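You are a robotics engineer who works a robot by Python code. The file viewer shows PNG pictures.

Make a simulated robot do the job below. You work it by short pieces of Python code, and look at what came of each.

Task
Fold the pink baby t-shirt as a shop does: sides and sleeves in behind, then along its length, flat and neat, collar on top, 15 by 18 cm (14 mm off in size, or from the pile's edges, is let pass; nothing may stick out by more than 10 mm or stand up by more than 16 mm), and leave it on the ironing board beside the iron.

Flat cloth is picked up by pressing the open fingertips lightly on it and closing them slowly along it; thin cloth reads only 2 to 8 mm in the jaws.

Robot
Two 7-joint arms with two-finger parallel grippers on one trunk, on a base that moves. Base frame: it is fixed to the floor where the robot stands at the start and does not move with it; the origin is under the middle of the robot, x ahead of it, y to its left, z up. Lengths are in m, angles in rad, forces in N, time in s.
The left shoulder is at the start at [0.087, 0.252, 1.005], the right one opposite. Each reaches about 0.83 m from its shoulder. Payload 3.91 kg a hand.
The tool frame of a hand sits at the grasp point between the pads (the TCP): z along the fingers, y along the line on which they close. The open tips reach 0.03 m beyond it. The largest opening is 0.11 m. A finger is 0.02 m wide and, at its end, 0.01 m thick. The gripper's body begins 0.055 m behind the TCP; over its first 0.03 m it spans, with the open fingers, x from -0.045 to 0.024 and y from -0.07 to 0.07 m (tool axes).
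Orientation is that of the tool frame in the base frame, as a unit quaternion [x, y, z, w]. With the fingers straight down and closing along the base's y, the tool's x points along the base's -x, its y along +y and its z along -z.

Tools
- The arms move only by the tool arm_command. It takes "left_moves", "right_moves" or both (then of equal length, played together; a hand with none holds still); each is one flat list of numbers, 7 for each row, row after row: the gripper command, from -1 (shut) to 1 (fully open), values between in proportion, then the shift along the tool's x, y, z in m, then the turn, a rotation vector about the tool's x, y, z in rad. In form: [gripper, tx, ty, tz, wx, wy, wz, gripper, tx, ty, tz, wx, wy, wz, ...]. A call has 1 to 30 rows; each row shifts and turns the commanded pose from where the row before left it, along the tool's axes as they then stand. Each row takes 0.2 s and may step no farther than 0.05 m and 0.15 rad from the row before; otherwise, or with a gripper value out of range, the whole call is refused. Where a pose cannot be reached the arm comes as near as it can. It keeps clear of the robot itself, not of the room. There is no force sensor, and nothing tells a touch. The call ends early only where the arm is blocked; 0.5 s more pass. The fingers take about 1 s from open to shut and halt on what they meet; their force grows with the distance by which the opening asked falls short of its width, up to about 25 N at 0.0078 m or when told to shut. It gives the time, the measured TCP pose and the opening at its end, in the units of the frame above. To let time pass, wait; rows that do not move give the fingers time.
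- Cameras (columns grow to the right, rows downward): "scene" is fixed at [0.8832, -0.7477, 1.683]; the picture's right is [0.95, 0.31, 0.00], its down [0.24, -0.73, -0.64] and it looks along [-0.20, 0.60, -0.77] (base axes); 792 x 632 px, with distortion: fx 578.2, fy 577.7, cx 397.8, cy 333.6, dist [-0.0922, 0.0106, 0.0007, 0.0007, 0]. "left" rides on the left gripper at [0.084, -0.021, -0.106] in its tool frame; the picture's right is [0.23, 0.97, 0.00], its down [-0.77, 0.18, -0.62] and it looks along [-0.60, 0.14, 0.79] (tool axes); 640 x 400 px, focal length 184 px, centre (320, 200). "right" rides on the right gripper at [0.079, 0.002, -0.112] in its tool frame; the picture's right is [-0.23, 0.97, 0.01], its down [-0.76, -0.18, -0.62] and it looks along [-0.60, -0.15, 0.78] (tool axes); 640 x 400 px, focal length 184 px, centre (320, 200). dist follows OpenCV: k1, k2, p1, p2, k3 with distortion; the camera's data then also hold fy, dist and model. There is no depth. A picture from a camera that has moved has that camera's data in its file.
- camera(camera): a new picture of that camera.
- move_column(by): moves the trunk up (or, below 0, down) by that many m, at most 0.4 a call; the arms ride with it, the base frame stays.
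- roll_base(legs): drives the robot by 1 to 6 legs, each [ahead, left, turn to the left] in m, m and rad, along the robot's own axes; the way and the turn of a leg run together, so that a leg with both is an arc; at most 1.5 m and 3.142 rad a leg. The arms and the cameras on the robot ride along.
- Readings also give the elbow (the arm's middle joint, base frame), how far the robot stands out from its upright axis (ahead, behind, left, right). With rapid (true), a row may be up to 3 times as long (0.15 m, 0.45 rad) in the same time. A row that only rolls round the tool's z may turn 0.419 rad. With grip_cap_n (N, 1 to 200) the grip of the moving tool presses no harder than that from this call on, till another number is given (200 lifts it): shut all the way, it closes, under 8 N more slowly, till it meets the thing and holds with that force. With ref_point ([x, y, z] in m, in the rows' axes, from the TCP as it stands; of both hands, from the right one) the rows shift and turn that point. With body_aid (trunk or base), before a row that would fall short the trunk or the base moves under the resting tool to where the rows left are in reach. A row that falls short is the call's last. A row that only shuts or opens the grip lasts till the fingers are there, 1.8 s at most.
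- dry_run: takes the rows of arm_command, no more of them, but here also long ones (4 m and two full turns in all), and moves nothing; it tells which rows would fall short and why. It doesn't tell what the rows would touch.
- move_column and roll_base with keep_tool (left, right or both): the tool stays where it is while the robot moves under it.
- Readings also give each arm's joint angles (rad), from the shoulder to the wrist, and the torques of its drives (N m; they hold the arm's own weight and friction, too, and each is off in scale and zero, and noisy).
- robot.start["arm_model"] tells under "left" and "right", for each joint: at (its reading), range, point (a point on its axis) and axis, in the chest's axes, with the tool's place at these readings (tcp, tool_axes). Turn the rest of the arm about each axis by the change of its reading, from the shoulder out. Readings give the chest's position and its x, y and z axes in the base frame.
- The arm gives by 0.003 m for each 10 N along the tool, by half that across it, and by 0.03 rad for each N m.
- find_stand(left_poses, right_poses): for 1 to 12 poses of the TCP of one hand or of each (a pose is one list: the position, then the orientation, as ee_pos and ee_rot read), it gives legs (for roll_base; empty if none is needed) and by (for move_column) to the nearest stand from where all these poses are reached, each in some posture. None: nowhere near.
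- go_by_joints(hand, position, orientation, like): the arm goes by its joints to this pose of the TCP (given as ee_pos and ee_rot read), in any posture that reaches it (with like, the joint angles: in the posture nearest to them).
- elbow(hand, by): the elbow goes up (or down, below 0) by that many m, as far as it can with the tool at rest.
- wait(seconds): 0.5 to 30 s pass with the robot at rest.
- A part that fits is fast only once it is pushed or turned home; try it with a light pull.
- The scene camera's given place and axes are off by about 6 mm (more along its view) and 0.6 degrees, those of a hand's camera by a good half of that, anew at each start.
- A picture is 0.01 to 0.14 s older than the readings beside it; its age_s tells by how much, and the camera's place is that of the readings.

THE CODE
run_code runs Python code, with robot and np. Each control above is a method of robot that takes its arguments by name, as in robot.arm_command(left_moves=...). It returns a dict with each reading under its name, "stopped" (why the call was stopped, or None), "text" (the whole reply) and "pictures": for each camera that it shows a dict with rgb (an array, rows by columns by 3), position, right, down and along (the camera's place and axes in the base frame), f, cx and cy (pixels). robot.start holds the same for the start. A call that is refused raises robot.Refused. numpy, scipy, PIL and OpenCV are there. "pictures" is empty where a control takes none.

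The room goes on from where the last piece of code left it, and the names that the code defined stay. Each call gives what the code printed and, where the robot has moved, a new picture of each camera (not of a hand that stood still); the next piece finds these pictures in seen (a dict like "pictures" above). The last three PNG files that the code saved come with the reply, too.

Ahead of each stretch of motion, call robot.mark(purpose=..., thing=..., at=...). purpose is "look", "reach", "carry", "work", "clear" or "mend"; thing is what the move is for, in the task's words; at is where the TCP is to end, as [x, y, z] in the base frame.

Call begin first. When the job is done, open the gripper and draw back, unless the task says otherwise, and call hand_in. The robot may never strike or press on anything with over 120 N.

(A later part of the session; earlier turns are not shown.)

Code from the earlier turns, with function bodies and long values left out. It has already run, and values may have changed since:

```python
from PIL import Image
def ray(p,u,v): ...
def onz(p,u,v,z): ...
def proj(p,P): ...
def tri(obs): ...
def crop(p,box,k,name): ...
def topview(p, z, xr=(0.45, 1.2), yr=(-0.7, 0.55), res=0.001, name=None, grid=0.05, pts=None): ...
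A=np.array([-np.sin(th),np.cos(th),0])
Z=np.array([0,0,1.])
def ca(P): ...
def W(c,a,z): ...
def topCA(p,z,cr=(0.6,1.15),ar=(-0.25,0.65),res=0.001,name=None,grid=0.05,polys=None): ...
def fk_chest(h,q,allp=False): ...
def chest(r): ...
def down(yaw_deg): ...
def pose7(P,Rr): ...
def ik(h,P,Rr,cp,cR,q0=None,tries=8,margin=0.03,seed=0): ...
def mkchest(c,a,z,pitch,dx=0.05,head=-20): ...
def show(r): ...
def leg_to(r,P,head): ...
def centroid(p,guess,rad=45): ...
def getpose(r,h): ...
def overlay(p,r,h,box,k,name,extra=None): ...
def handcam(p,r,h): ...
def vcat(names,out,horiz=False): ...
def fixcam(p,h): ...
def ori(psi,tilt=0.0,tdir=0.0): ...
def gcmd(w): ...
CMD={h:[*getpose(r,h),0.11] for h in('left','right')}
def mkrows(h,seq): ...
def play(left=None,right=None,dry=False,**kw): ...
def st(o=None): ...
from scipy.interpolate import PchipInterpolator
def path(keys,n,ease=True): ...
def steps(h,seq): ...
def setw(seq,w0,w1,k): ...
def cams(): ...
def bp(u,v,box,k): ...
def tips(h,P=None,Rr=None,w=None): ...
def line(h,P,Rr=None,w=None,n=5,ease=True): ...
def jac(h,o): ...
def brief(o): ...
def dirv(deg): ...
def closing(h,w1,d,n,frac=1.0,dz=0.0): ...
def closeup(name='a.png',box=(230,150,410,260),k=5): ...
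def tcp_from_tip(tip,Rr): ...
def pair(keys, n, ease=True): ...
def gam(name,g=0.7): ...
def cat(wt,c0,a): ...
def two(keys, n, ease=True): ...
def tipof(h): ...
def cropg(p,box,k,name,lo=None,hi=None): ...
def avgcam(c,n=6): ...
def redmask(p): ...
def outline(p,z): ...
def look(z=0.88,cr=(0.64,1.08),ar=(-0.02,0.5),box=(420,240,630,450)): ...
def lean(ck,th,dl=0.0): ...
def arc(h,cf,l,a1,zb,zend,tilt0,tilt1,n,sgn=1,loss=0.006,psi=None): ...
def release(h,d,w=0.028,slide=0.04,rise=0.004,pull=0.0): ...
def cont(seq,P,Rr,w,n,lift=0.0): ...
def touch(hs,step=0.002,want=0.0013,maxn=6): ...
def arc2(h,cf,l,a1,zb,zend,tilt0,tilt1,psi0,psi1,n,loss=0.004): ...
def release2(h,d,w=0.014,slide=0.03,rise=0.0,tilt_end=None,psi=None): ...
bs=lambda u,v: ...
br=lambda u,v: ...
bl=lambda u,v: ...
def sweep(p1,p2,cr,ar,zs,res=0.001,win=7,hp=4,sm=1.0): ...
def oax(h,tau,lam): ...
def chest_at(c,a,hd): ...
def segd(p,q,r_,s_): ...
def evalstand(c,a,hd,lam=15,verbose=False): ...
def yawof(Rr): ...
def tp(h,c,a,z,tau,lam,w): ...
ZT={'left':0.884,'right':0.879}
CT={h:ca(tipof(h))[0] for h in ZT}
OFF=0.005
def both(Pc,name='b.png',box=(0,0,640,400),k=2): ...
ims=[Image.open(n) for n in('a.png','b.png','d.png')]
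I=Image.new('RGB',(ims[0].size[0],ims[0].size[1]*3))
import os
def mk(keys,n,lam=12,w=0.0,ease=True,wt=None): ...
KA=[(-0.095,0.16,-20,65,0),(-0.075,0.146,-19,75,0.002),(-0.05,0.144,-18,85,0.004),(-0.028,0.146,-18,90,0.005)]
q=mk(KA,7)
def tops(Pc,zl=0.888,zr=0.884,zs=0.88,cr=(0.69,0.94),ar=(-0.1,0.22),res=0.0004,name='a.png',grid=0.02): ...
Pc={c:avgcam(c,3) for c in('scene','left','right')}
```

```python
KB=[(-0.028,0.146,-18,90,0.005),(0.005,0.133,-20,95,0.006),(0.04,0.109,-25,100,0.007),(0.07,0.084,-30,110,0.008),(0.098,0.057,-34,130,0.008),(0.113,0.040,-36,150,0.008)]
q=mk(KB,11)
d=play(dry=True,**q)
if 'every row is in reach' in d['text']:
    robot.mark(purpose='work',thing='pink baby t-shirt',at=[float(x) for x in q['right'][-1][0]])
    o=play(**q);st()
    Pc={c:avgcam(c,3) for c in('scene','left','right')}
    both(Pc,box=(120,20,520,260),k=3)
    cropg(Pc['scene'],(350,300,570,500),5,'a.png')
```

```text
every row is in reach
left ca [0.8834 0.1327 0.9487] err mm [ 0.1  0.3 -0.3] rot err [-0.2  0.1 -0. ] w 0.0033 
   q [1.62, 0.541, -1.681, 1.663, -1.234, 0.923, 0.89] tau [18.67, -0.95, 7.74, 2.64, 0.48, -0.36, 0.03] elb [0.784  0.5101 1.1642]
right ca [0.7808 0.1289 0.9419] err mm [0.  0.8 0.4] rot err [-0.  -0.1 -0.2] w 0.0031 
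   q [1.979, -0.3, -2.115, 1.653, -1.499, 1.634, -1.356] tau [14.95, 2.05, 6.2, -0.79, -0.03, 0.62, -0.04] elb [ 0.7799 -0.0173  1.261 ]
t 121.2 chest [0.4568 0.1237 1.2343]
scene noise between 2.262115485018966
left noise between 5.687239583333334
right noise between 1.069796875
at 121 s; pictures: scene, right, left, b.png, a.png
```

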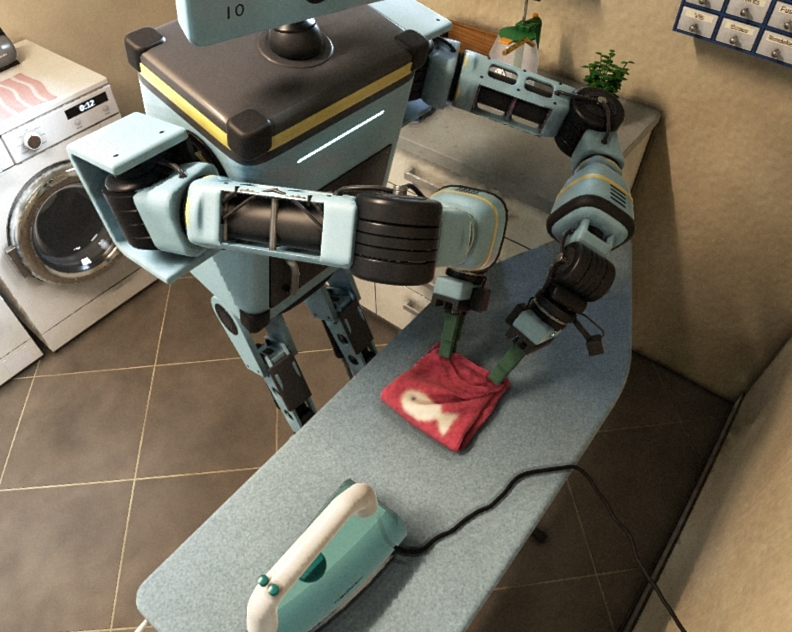

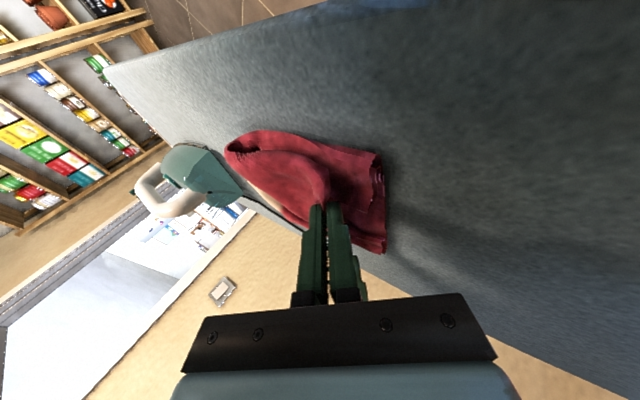

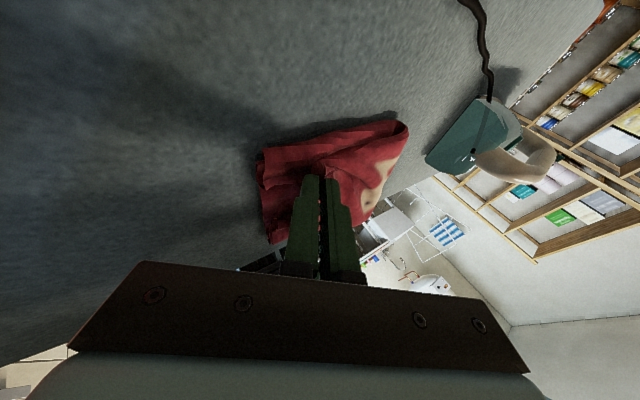

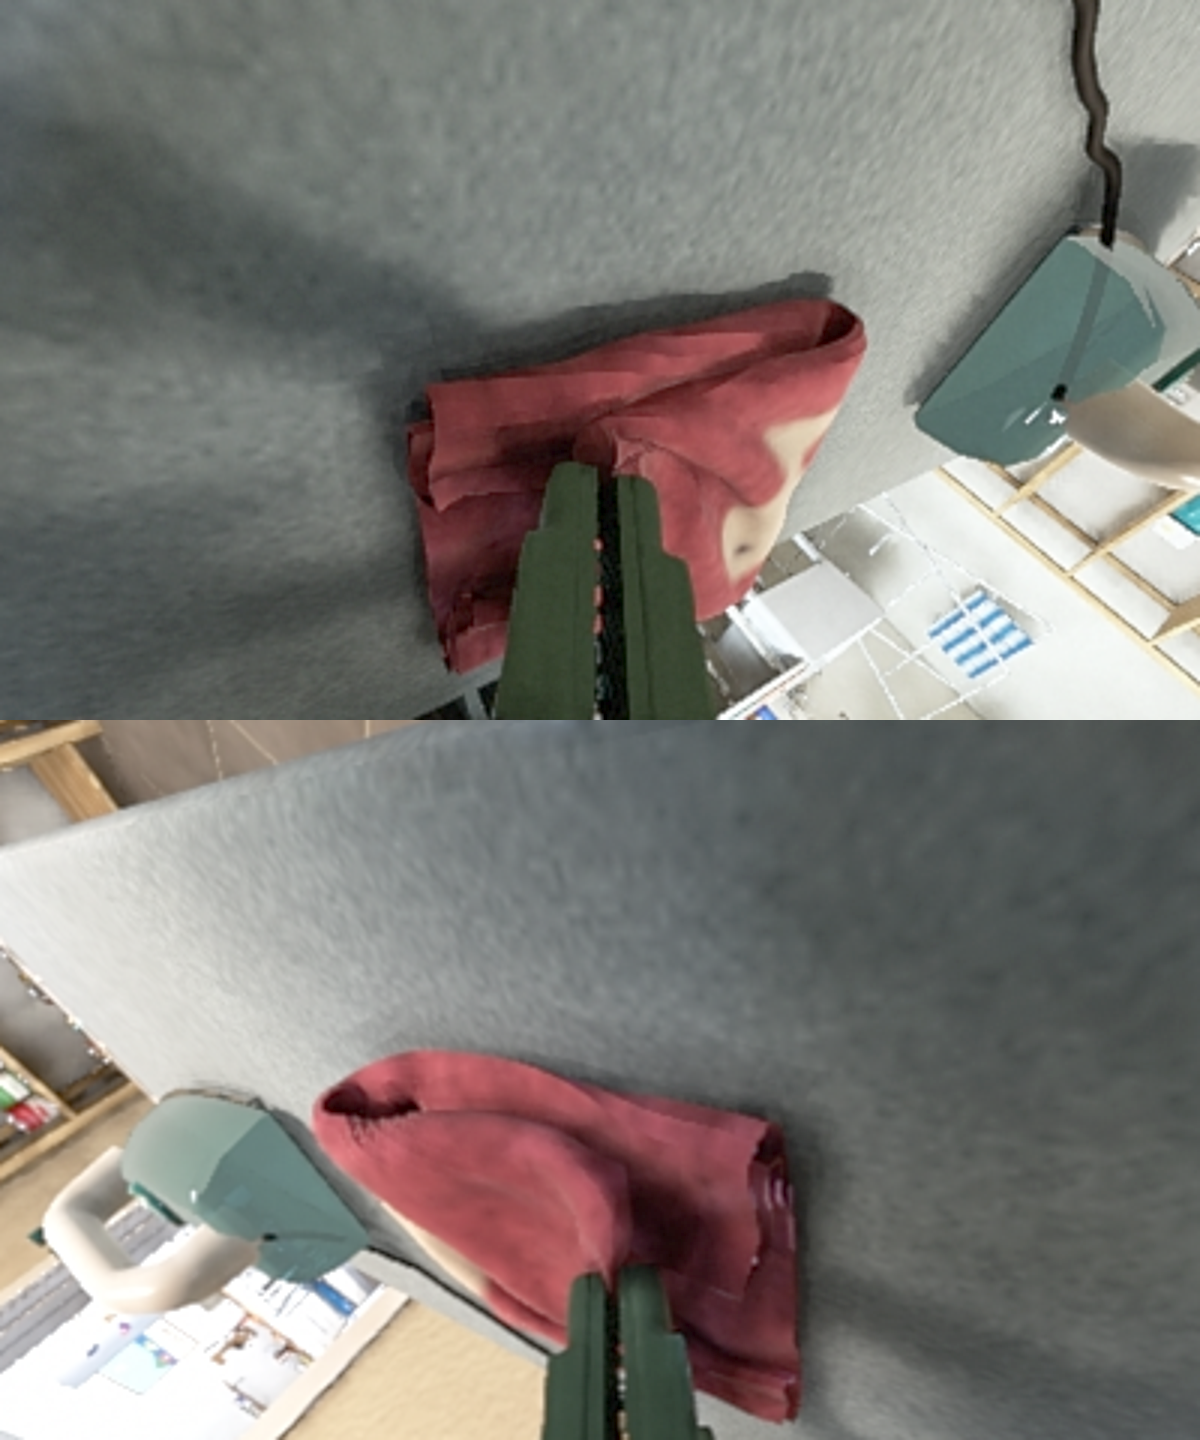

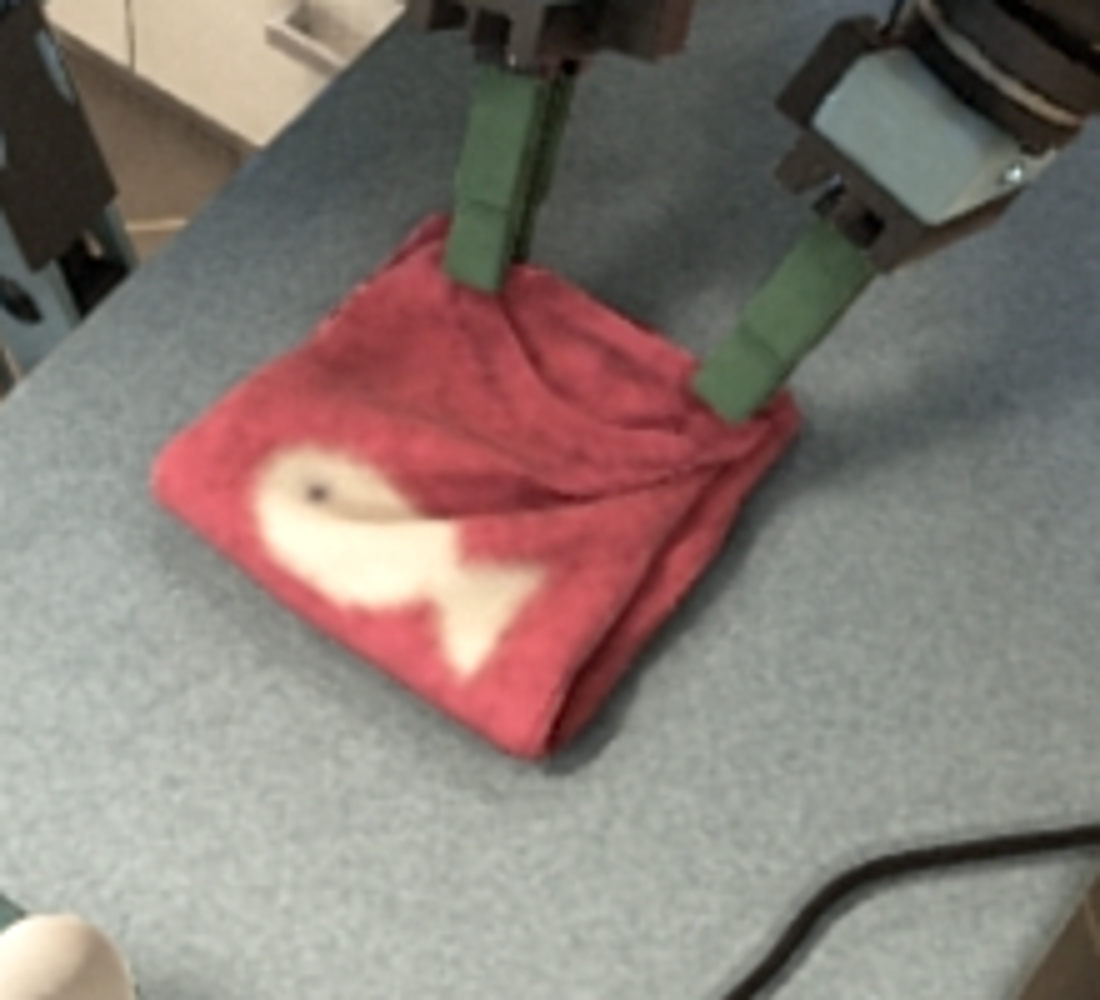

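```python
Pc={c:avgcam(c,5) for c in('scene','left','right')}
tops(Pc,zl=0.892,zr=0.887,zs=0.885,cr=(0.70,0.93),ar=(-0.07,0.20),res=0.00035)
cropg(Pc['scene'],(370,330,520,460),8,'b.png')
both(Pc,'c.png',box=(210,100,420,260),k=5)
```

```text
scene noise between 2.263474006947108
left noise between 8.733768229166667
right noise between 4.96419921875
at 121 s; pictures: a.png, b.png, c.png
```

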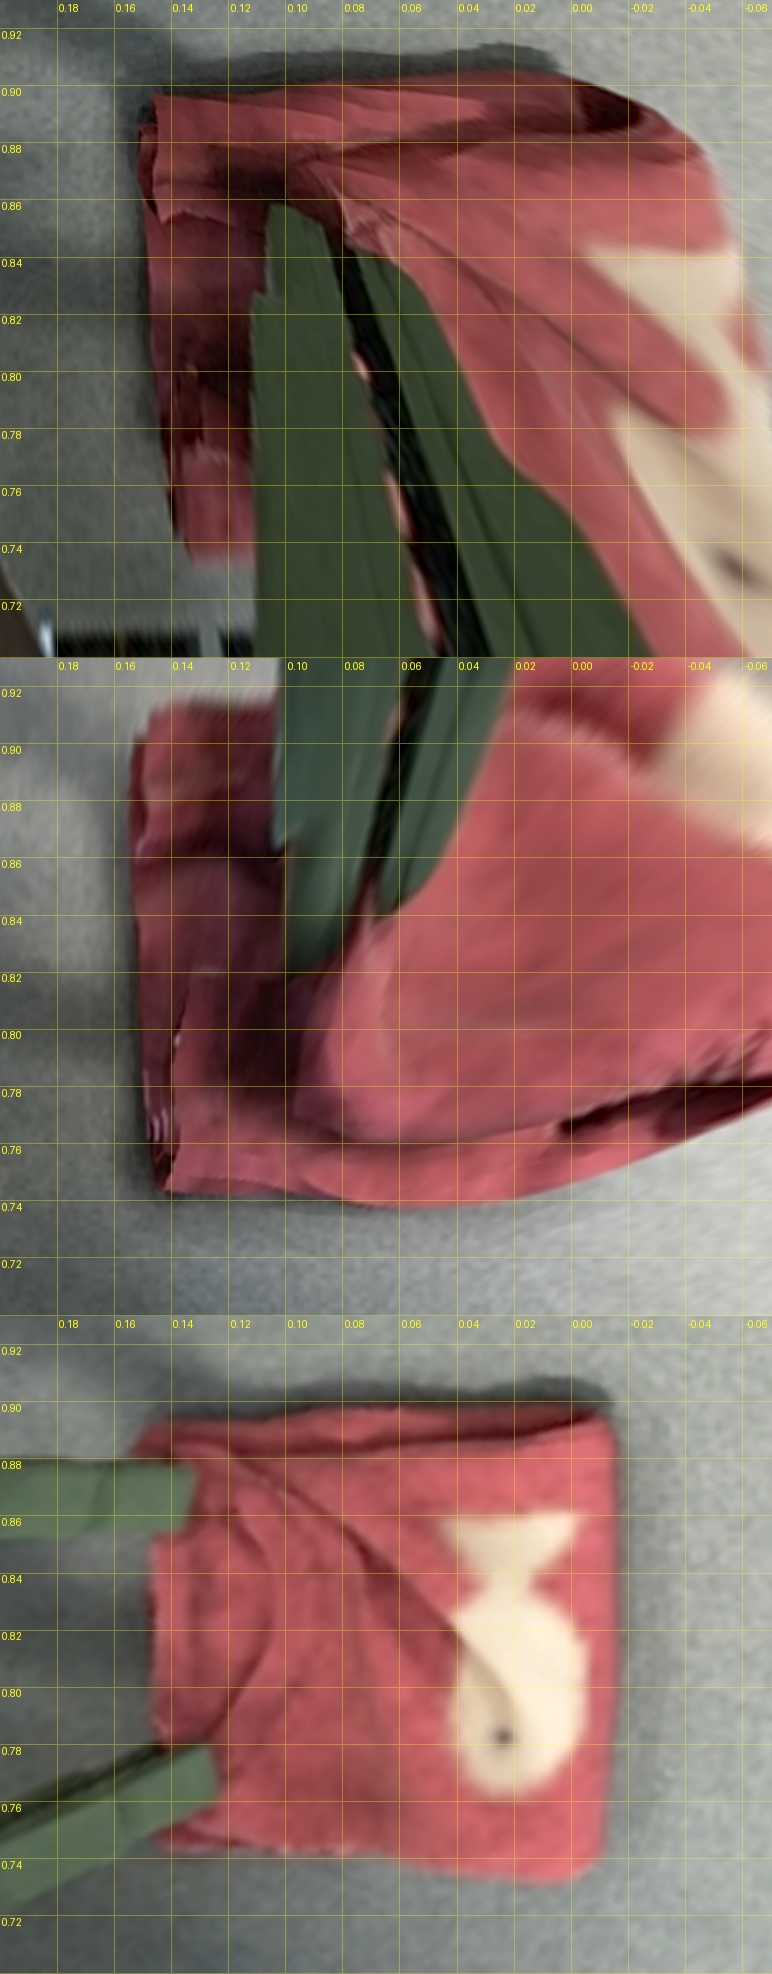

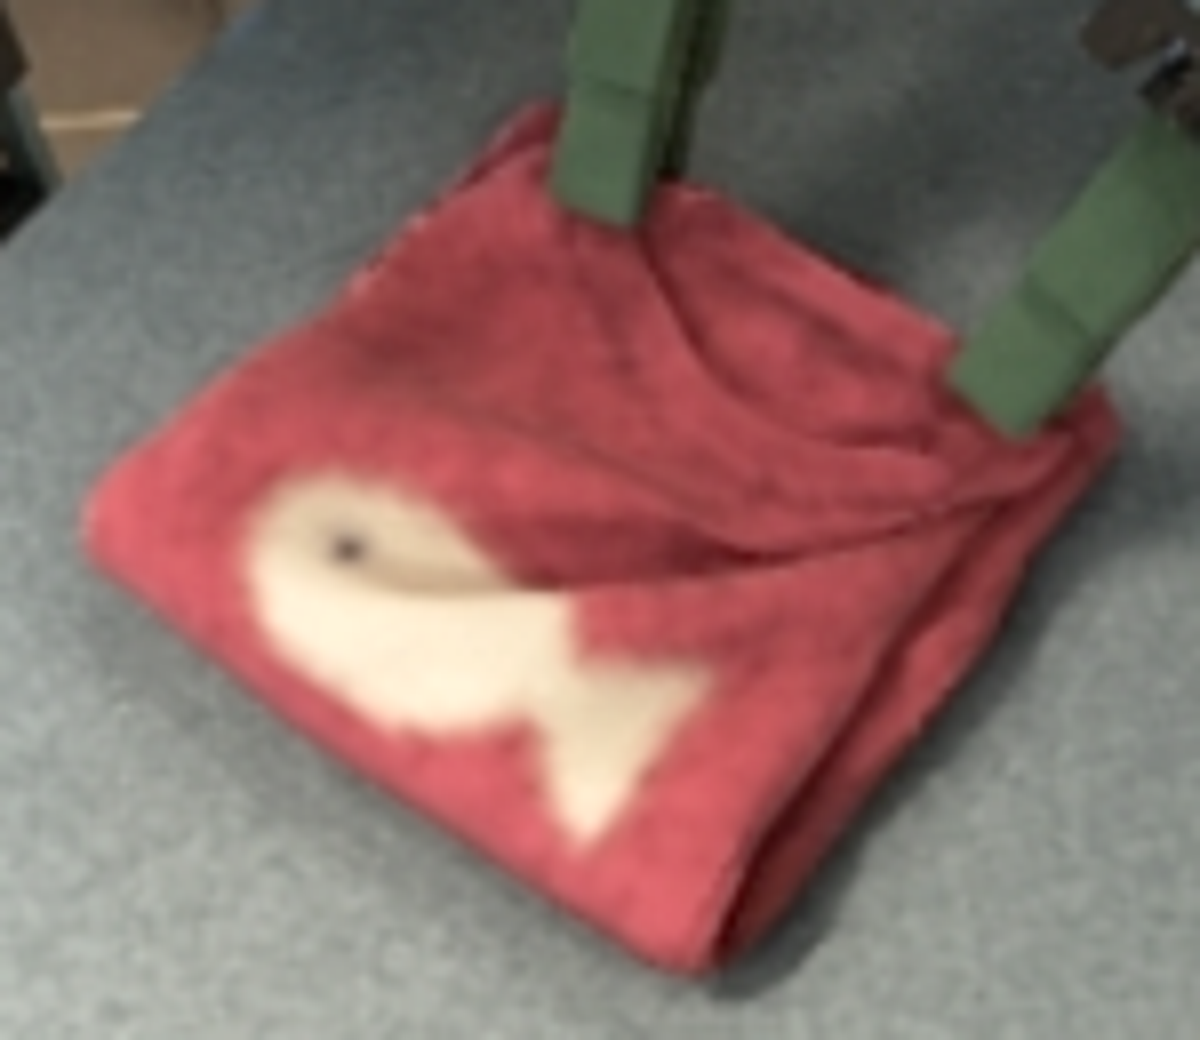

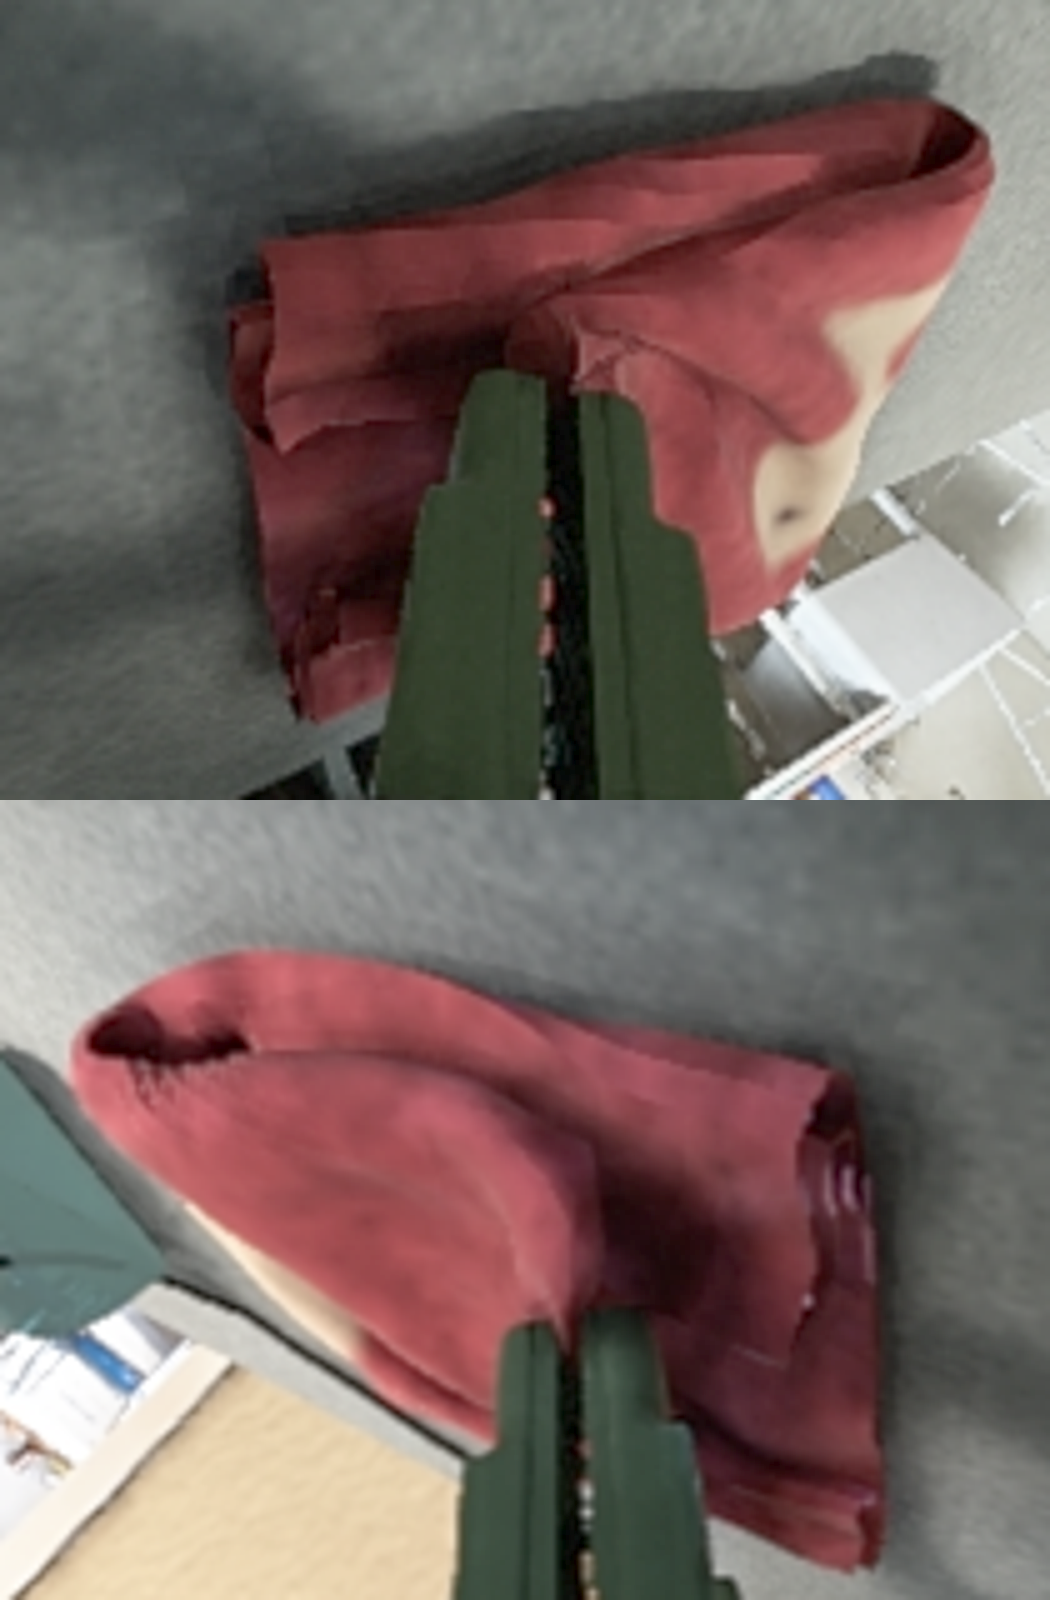

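```python
def shifted(p,d):
    q=dict(p);q['position']=np.array(p['position'])+W(*d);return q
print(W(0,0,0))
PL=shifted(Pc['left'],(0,0,-0.009));PR=shifted(Pc['right'],(0,0,-0.004));PS=Pc['scene']
bs=(370,330,520,460);bh=(210,100,420,260)
def T(*obs):
    X,e=tri(obs);return ca(X),np.round(np.array(e)*1000,1)
S_=lambda u,v:(PS,*bp(u,v,bs,8))
L_=lambda u,v:(PL,*bp(u,v,bh,5))
R_=lambda u,v:(PR,*bp(u,v-800,bh,5))
print('eye',T(S_(347,548),L_(786,515)))
print('tail tip collar side',T(S_(712,675),L_(824,320)))
print('tail notch',T(S_(580,660),L_(857,388)))
print('far loop',T(S_(715,965),L_(975,135)))
print('hem far corner',T(S_(1118,430),L_(262,242)))
print('hem near corner',T(S_(540,100),R_(835,1068)),T(S_(540,100),L_(310,722)))
print('near loop',T(S_(85,520),R_(75,1060)))
for h in('left','right'):print(h,ca(tipof(h)), ca(Pc[h]['position']))
print('left fingertip',ca(onz(PS,*bp(985,412,bs,8),0.918)),'right',ca(onz(PS,*bp(595,212,bs,8),0.918)))
```

```text
[0. 0. 0.]
eye (array([0.7941, 0.0084, 0.9107]), array([2.6, 2.6]))
tail tip collar side (array([0.866 , 0.0334, 0.9035]), array([2.7, 2.7]))
tail notch (array([0.8462, 0.0159, 0.9108]), array([3., 3.]))
far loop (array([ 0.8972, -0.0103,  0.8891]), array([0.5, 0.5]))
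hem far corner (array([0.8933, 0.147 , 0.8825]), array([2.8, 2.8]))
hem near corner (array([0.7432, 0.1442, 0.8838]), array([0.8, 0.8])) (array([0.7472, 0.1392, 0.8886]), array([2.3, 2.3]))
near loop (array([ 0.7503, -0.0158,  0.9114]), array([3.4, 3.4]))
left [0.877  0.1152 0.9252] [0.9778 0.187  0.9932]
right [0.787  0.1108 0.9178] [0.661  0.1835 0.9838]
left fingertip [0.8759 0.1118 0.918 ] right [0.7847 0.1045 0.918 ]
at 121 s; pictures: none, as the robot has not moved
```

```python
q={'left':line('left',*tp('left',0.881,0.1215,ZT['left']+0.022,-36,12,0.0)[:2],n=4),
   'right':line('right',*tp('right',0.785,0.118,ZT['right']+0.022,-36,12,0.0)[:2],n=4)}
d=play(dry=True,**q)
if 'every row is in reach' in d['text']:
    robot.mark(purpose='work',thing='pink baby t-shirt',at=[float(x) for x in q['right'][-1][0]])
    o=play(**q);st()
    Pc={c:avgcam(c,4) for c in('scene','left','right')}
    cropg(Pc['scene'],(370,330,520,460),8,'b.png')
    both(Pc,'c.png',box=(210,110,420,260),k=5)
```

```text
every row is in reach
left ca [0.8869 0.1387 0.9295] err mm [-0.3 -0.  -0.2] rot err [-0.2  0.1 -0. ] w 0.0035 
   q [1.583, 0.541, -1.686, 1.628, -1.236, 0.913, 0.841] tau [18.3, -0.08, 6.7, 2.73, 0.33, -0.28, 0.11] elb [0.7816 0.5102 1.1539]
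right ca [0.7792 0.1353 0.9249] err mm [0.5 0.  0.2] rot err [-0.  -0.1 -0.2] w 0.0031 
   q [1.894, -0.304, -2.103, 1.607, -1.564, 1.674, -1.354] tau [14.1, 0.65, 6.34, -1.0, -0.02, 0.48, 0.09] elb [ 0.7815 -0.0159  1.2359]
t 122.5 chest [0.4566 0.1237 1.2346]
scene noise between 2.261990287900098
left noise between 2.263971354166667
right noise between 7.5825638020833335
at 122 s; pictures: scene, right, left, b.png, c.png
```

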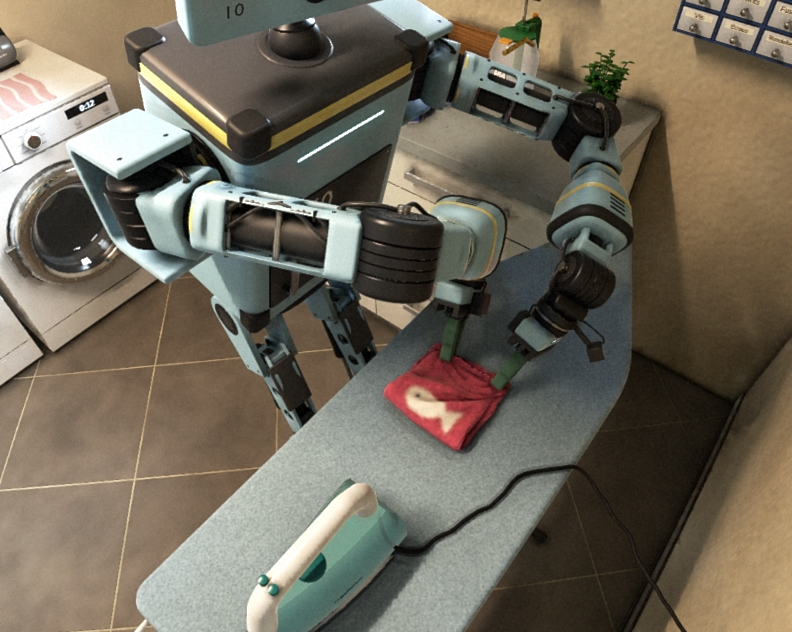

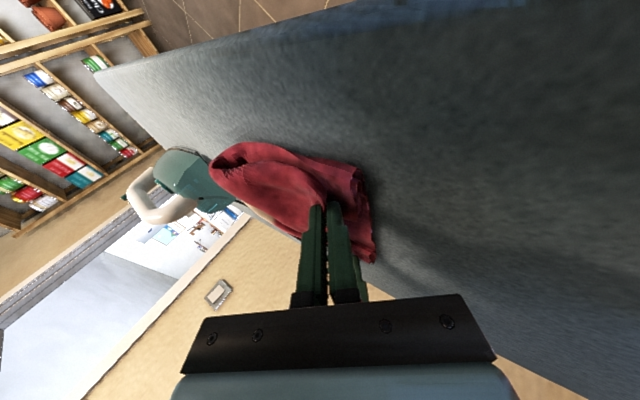

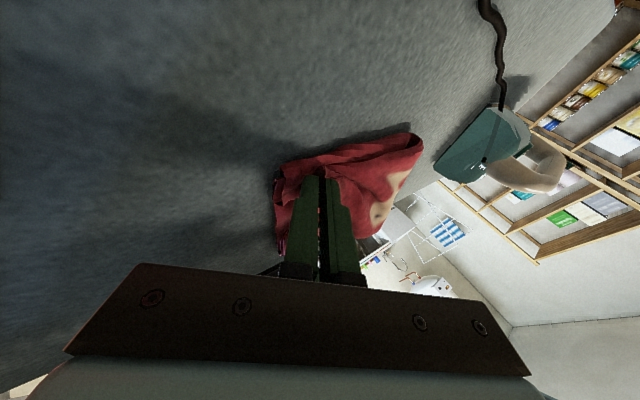

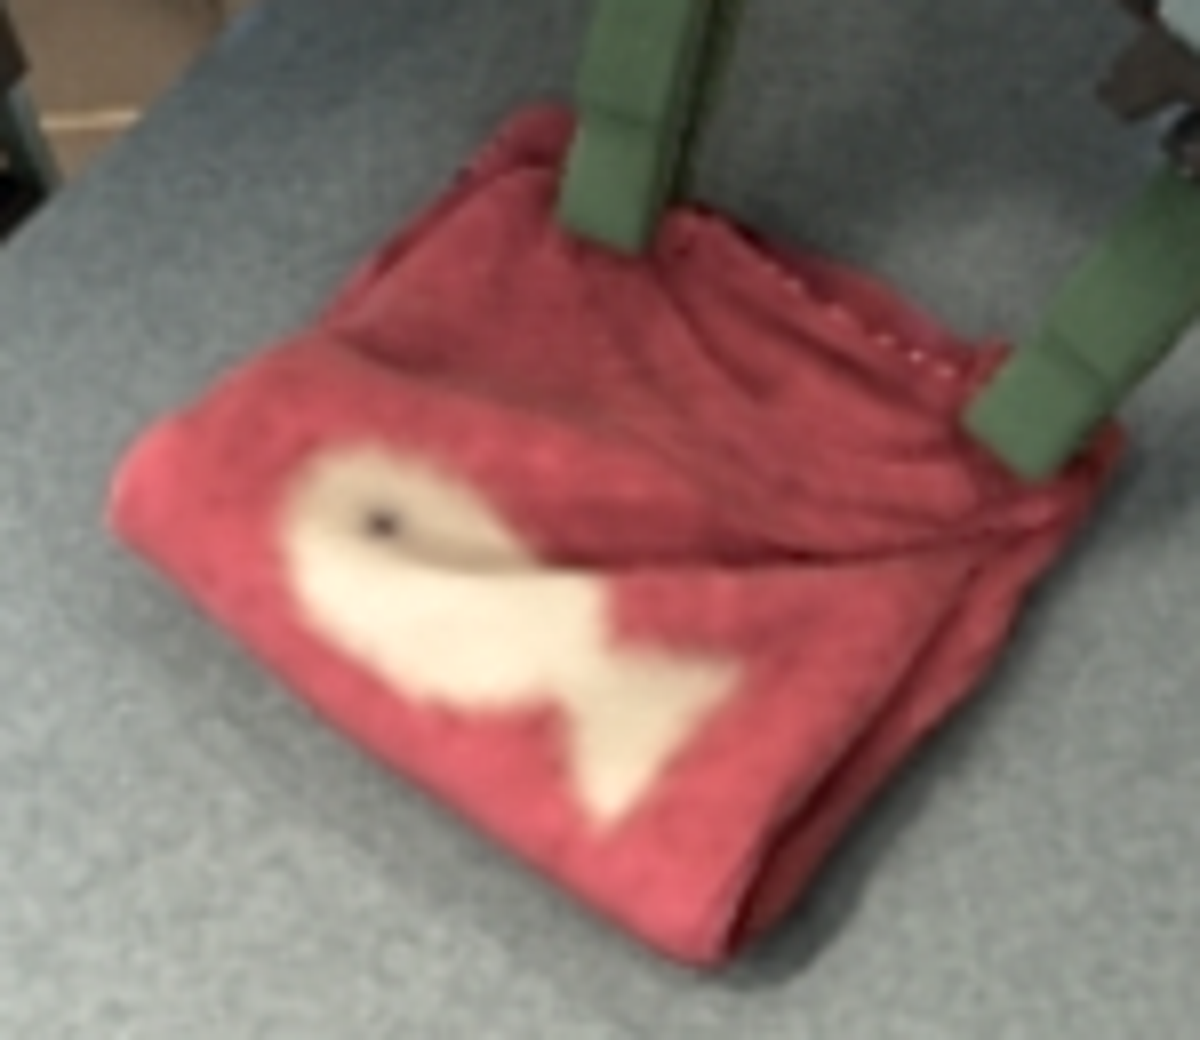

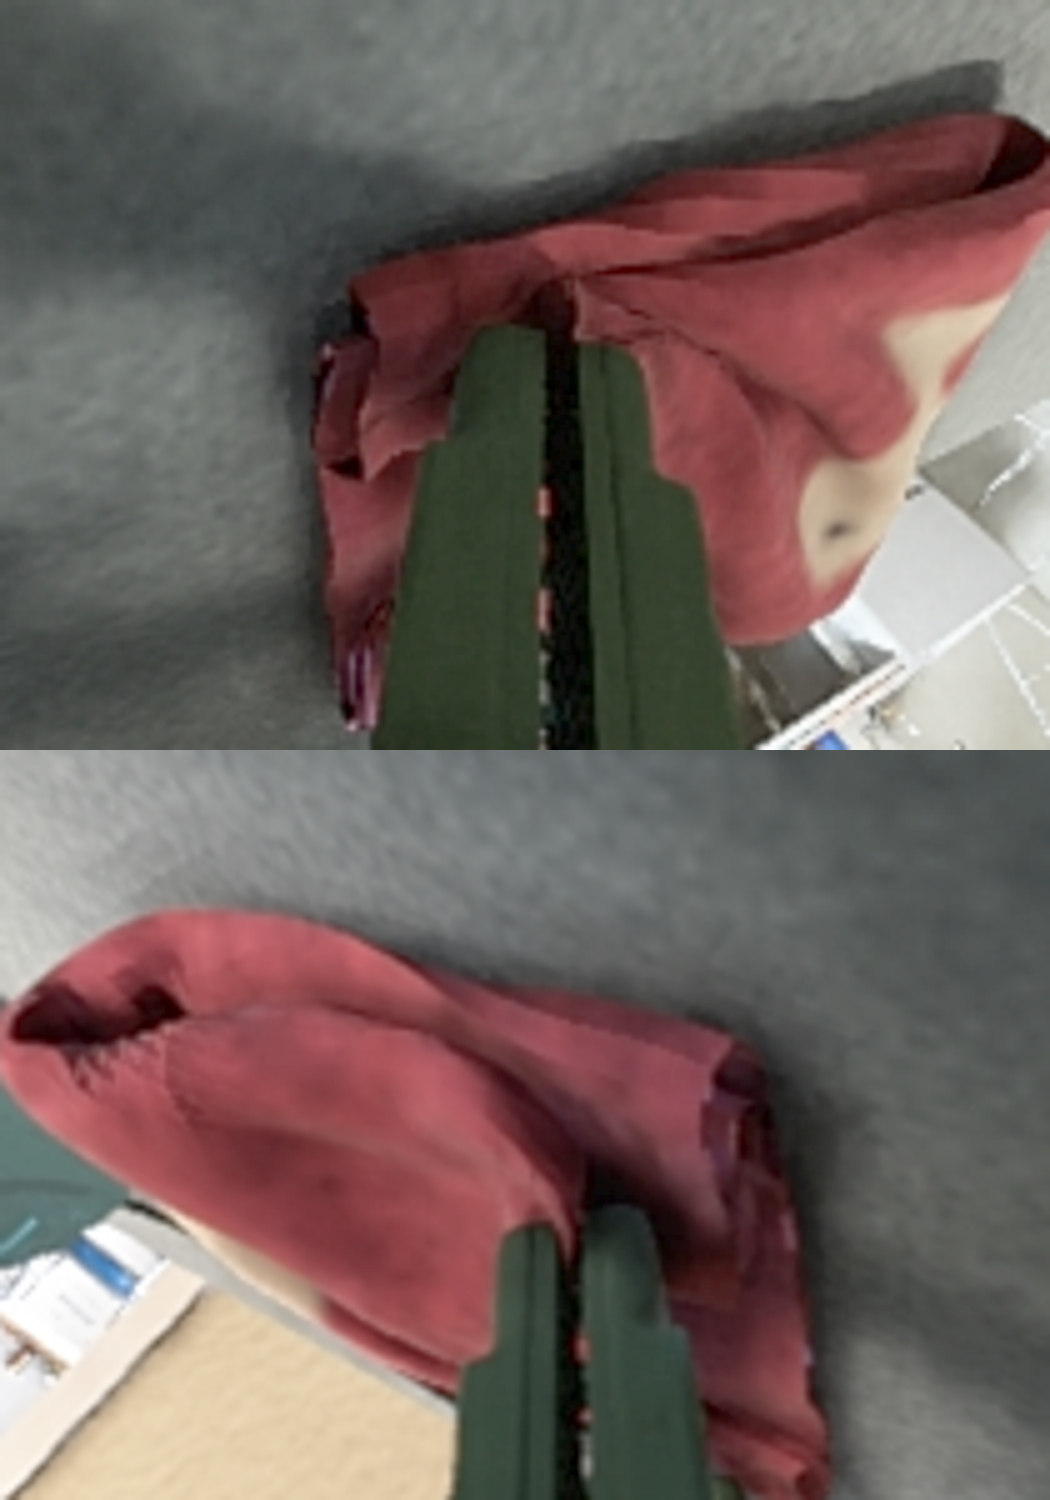

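```python
q={}
for h in('left','right'):
    P,Rr,_=CMD[h];y=Rr.apply([0,1,0]);y=y*np.sign(y[2])
    s=[(P-A*0.003,Rr,0.0),(P-A*0.005+Z*0.001,Rr,0.0)]
    P=s[-1][0]
    for ww in(0.008,0.014,0.014): s.append((P+y*(ww-0.003)/2,Rr,ww))
    P1_=s[-1][0]
    for u in(0.12,0.3,0.52,0.76,1.0):
        R2=oax(h,-36+8*u,12);t=P1_+Rr.apply([0,0,0.03])+A*0.048*u-Z*0.002*u
        s.append((tcp_from_tip(t,R2),R2,0.014))
    s=cont(s,s[-1][0]+Z*0.02+A*0.004,s[-1][1],0.014,2)
    q[h]=s
    print(h,[ca(p+r.apply([0,0,.03])) for p,r,w in s[-4:]])
d=play(dry=True,**q)
if 'every row is in reach' in d['text']:
    robot.mark(purpose='clear',thing='pink baby t-shirt',at=[float(x) for x in q['right'][-1][0]])
    o=play(**q);st()
    Pc={c:avgcam(c,4) for c in('scene','left','right')}
    cropg(Pc['scene'],(370,330,520,460),8,'b.png')
    both(Pc,'c.png',box=(190,90,440,260),k=5)
```

```text
left [array([0.881 , 0.1485, 0.9087]), array([0.881 , 0.1601, 0.9082]), array([0.881 , 0.1621, 0.9182]), array([0.881 , 0.1641, 0.9282])]
right [array([0.785 , 0.145 , 0.9037]), array([0.785 , 0.1566, 0.9032]), array([0.785 , 0.1586, 0.9132]), array([0.785 , 0.1606, 0.9232])]
every row is in reach
left ca [0.887  0.1783 0.9529] err mm [-0.2  0.5 -1.2] rot err [0.  0.3 0.1] w 0.0139 
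   q [1.702, 0.599, -1.74, 1.693, -1.243, 1.023, 0.929] tau [18.52, -0.72, 7.87, 1.8, 0.53, -0.2, 0.0] elb [0.7795 0.5276 1.1881]
right ca [0.7788 0.1746 0.9493] err mm [0.1 0.3 0.2] rot err [ 0.   0.3 -0.2] w 0.0139 
   q [1.874, -0.288, -1.962, 1.592, -1.611, 1.688, -1.356] tau [15.43, 0.23, 7.34, -0.45, -0.04, 0.59, 0.1] elb [ 0.7825 -0.0186  1.233 ]
t 125.2 chest [0.4566 0.1238 1.2345]
scene noise between 2.2634846620210545
left noise between 3.1014908854166667
right noise between 5.722609375
at 125 s; pictures: scene, right, left, b.png, c.png
```

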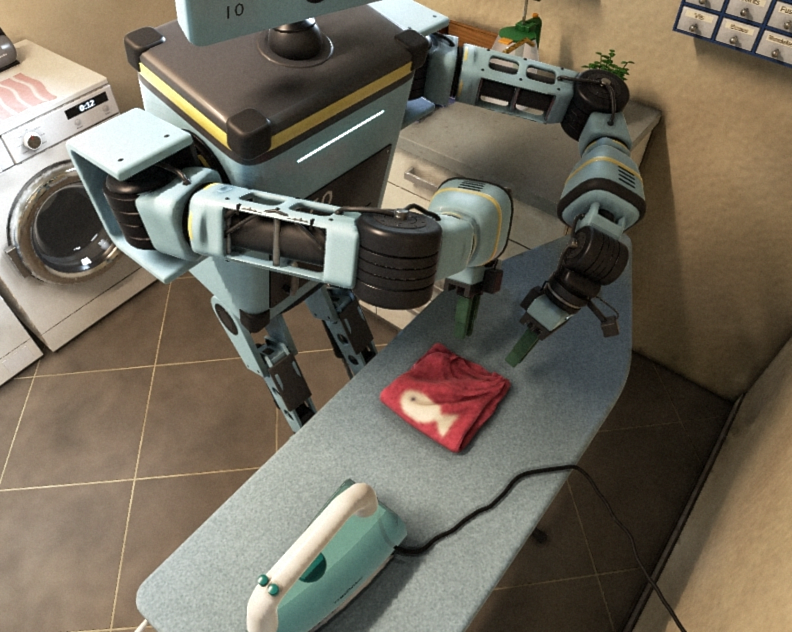

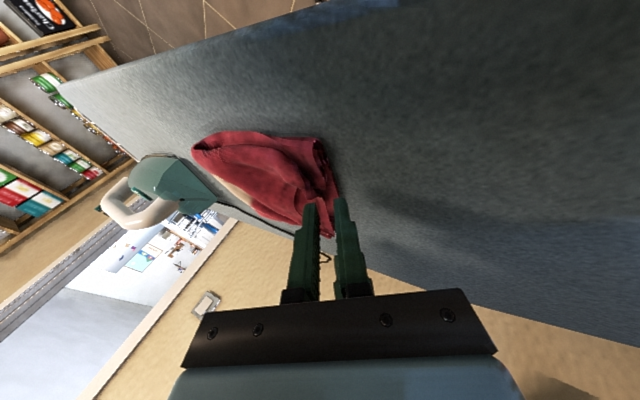

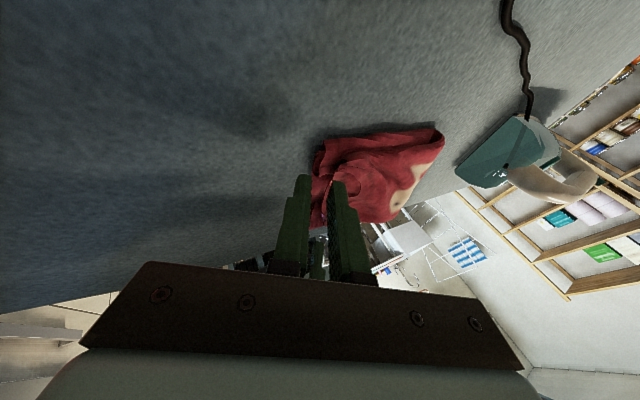

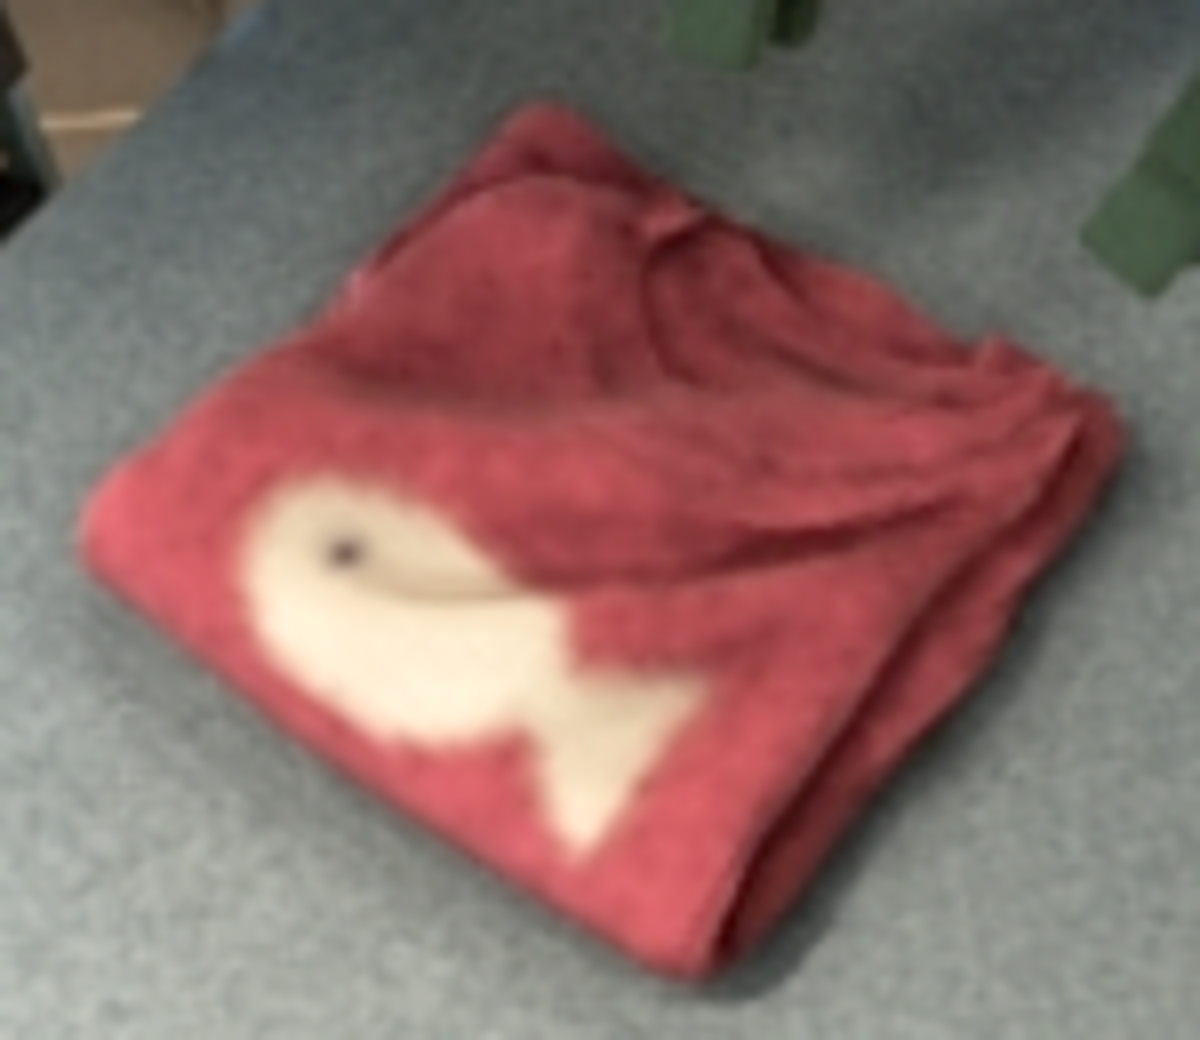

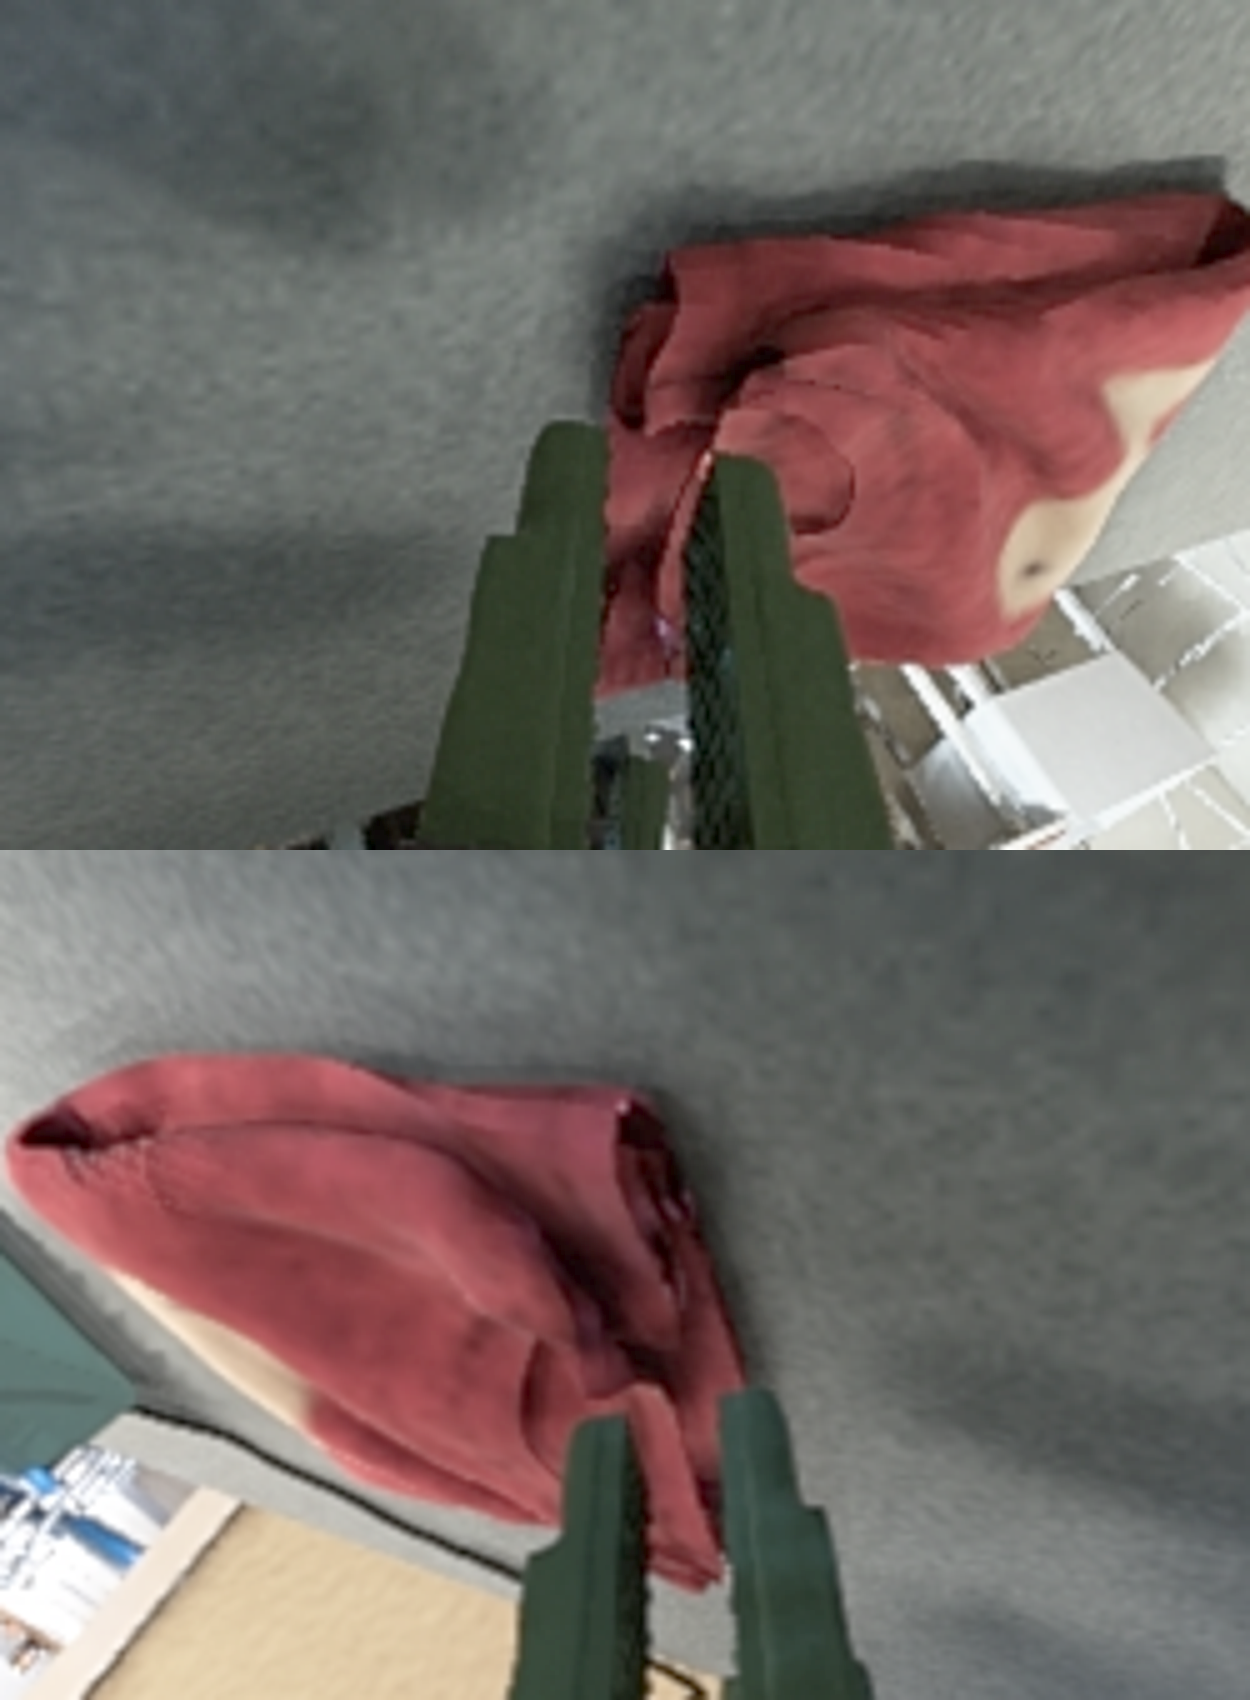

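```python
Pc={c:avgcam(c,8) for c in('scene','left','right')}
SNAP=[Pc]
topCA(Pc['scene'],0.89,cr=(0.71,0.92),ar=(-0.05,0.18),res=0.0002,name='a.png',grid=0.02)
Image.open('a.png').convert('RGB').point(lambda v:255*(v/255)**0.75).save('a.png')
def upright(p,box,k,name):
    im=p['rgb'][box[1]:box[3],box[0]:box[2]].astype(float)
    hi=np.percentile(im[...,0],97)
    im=np.clip(im/hi/1.15,0,1)**0.75*255
    Image.fromarray(im.astype(np.uint8)).resize(((box[2]-box[0])*k,(box[3]-box[1])*k),Image.LANCZOS).save(name)
bl_=(300,110,460,240);br_=(180,115,350,245)
upright(Pc['left'],bl_,8,'b.png');upright(Pc['right'],br_,8,'c.png')
for h in('left','right'):print(h,ca(Pc[h]['position']))
```

```text
scene noise between 2.2657735050931254
left noise between 8.103998697916667
right noise between 2.8694856770833335
left [0.9833 0.2269 1.0043]
right [0.6605 0.2237 1.0002]
at 125 s; pictures: a.png, b.png, c.png
```

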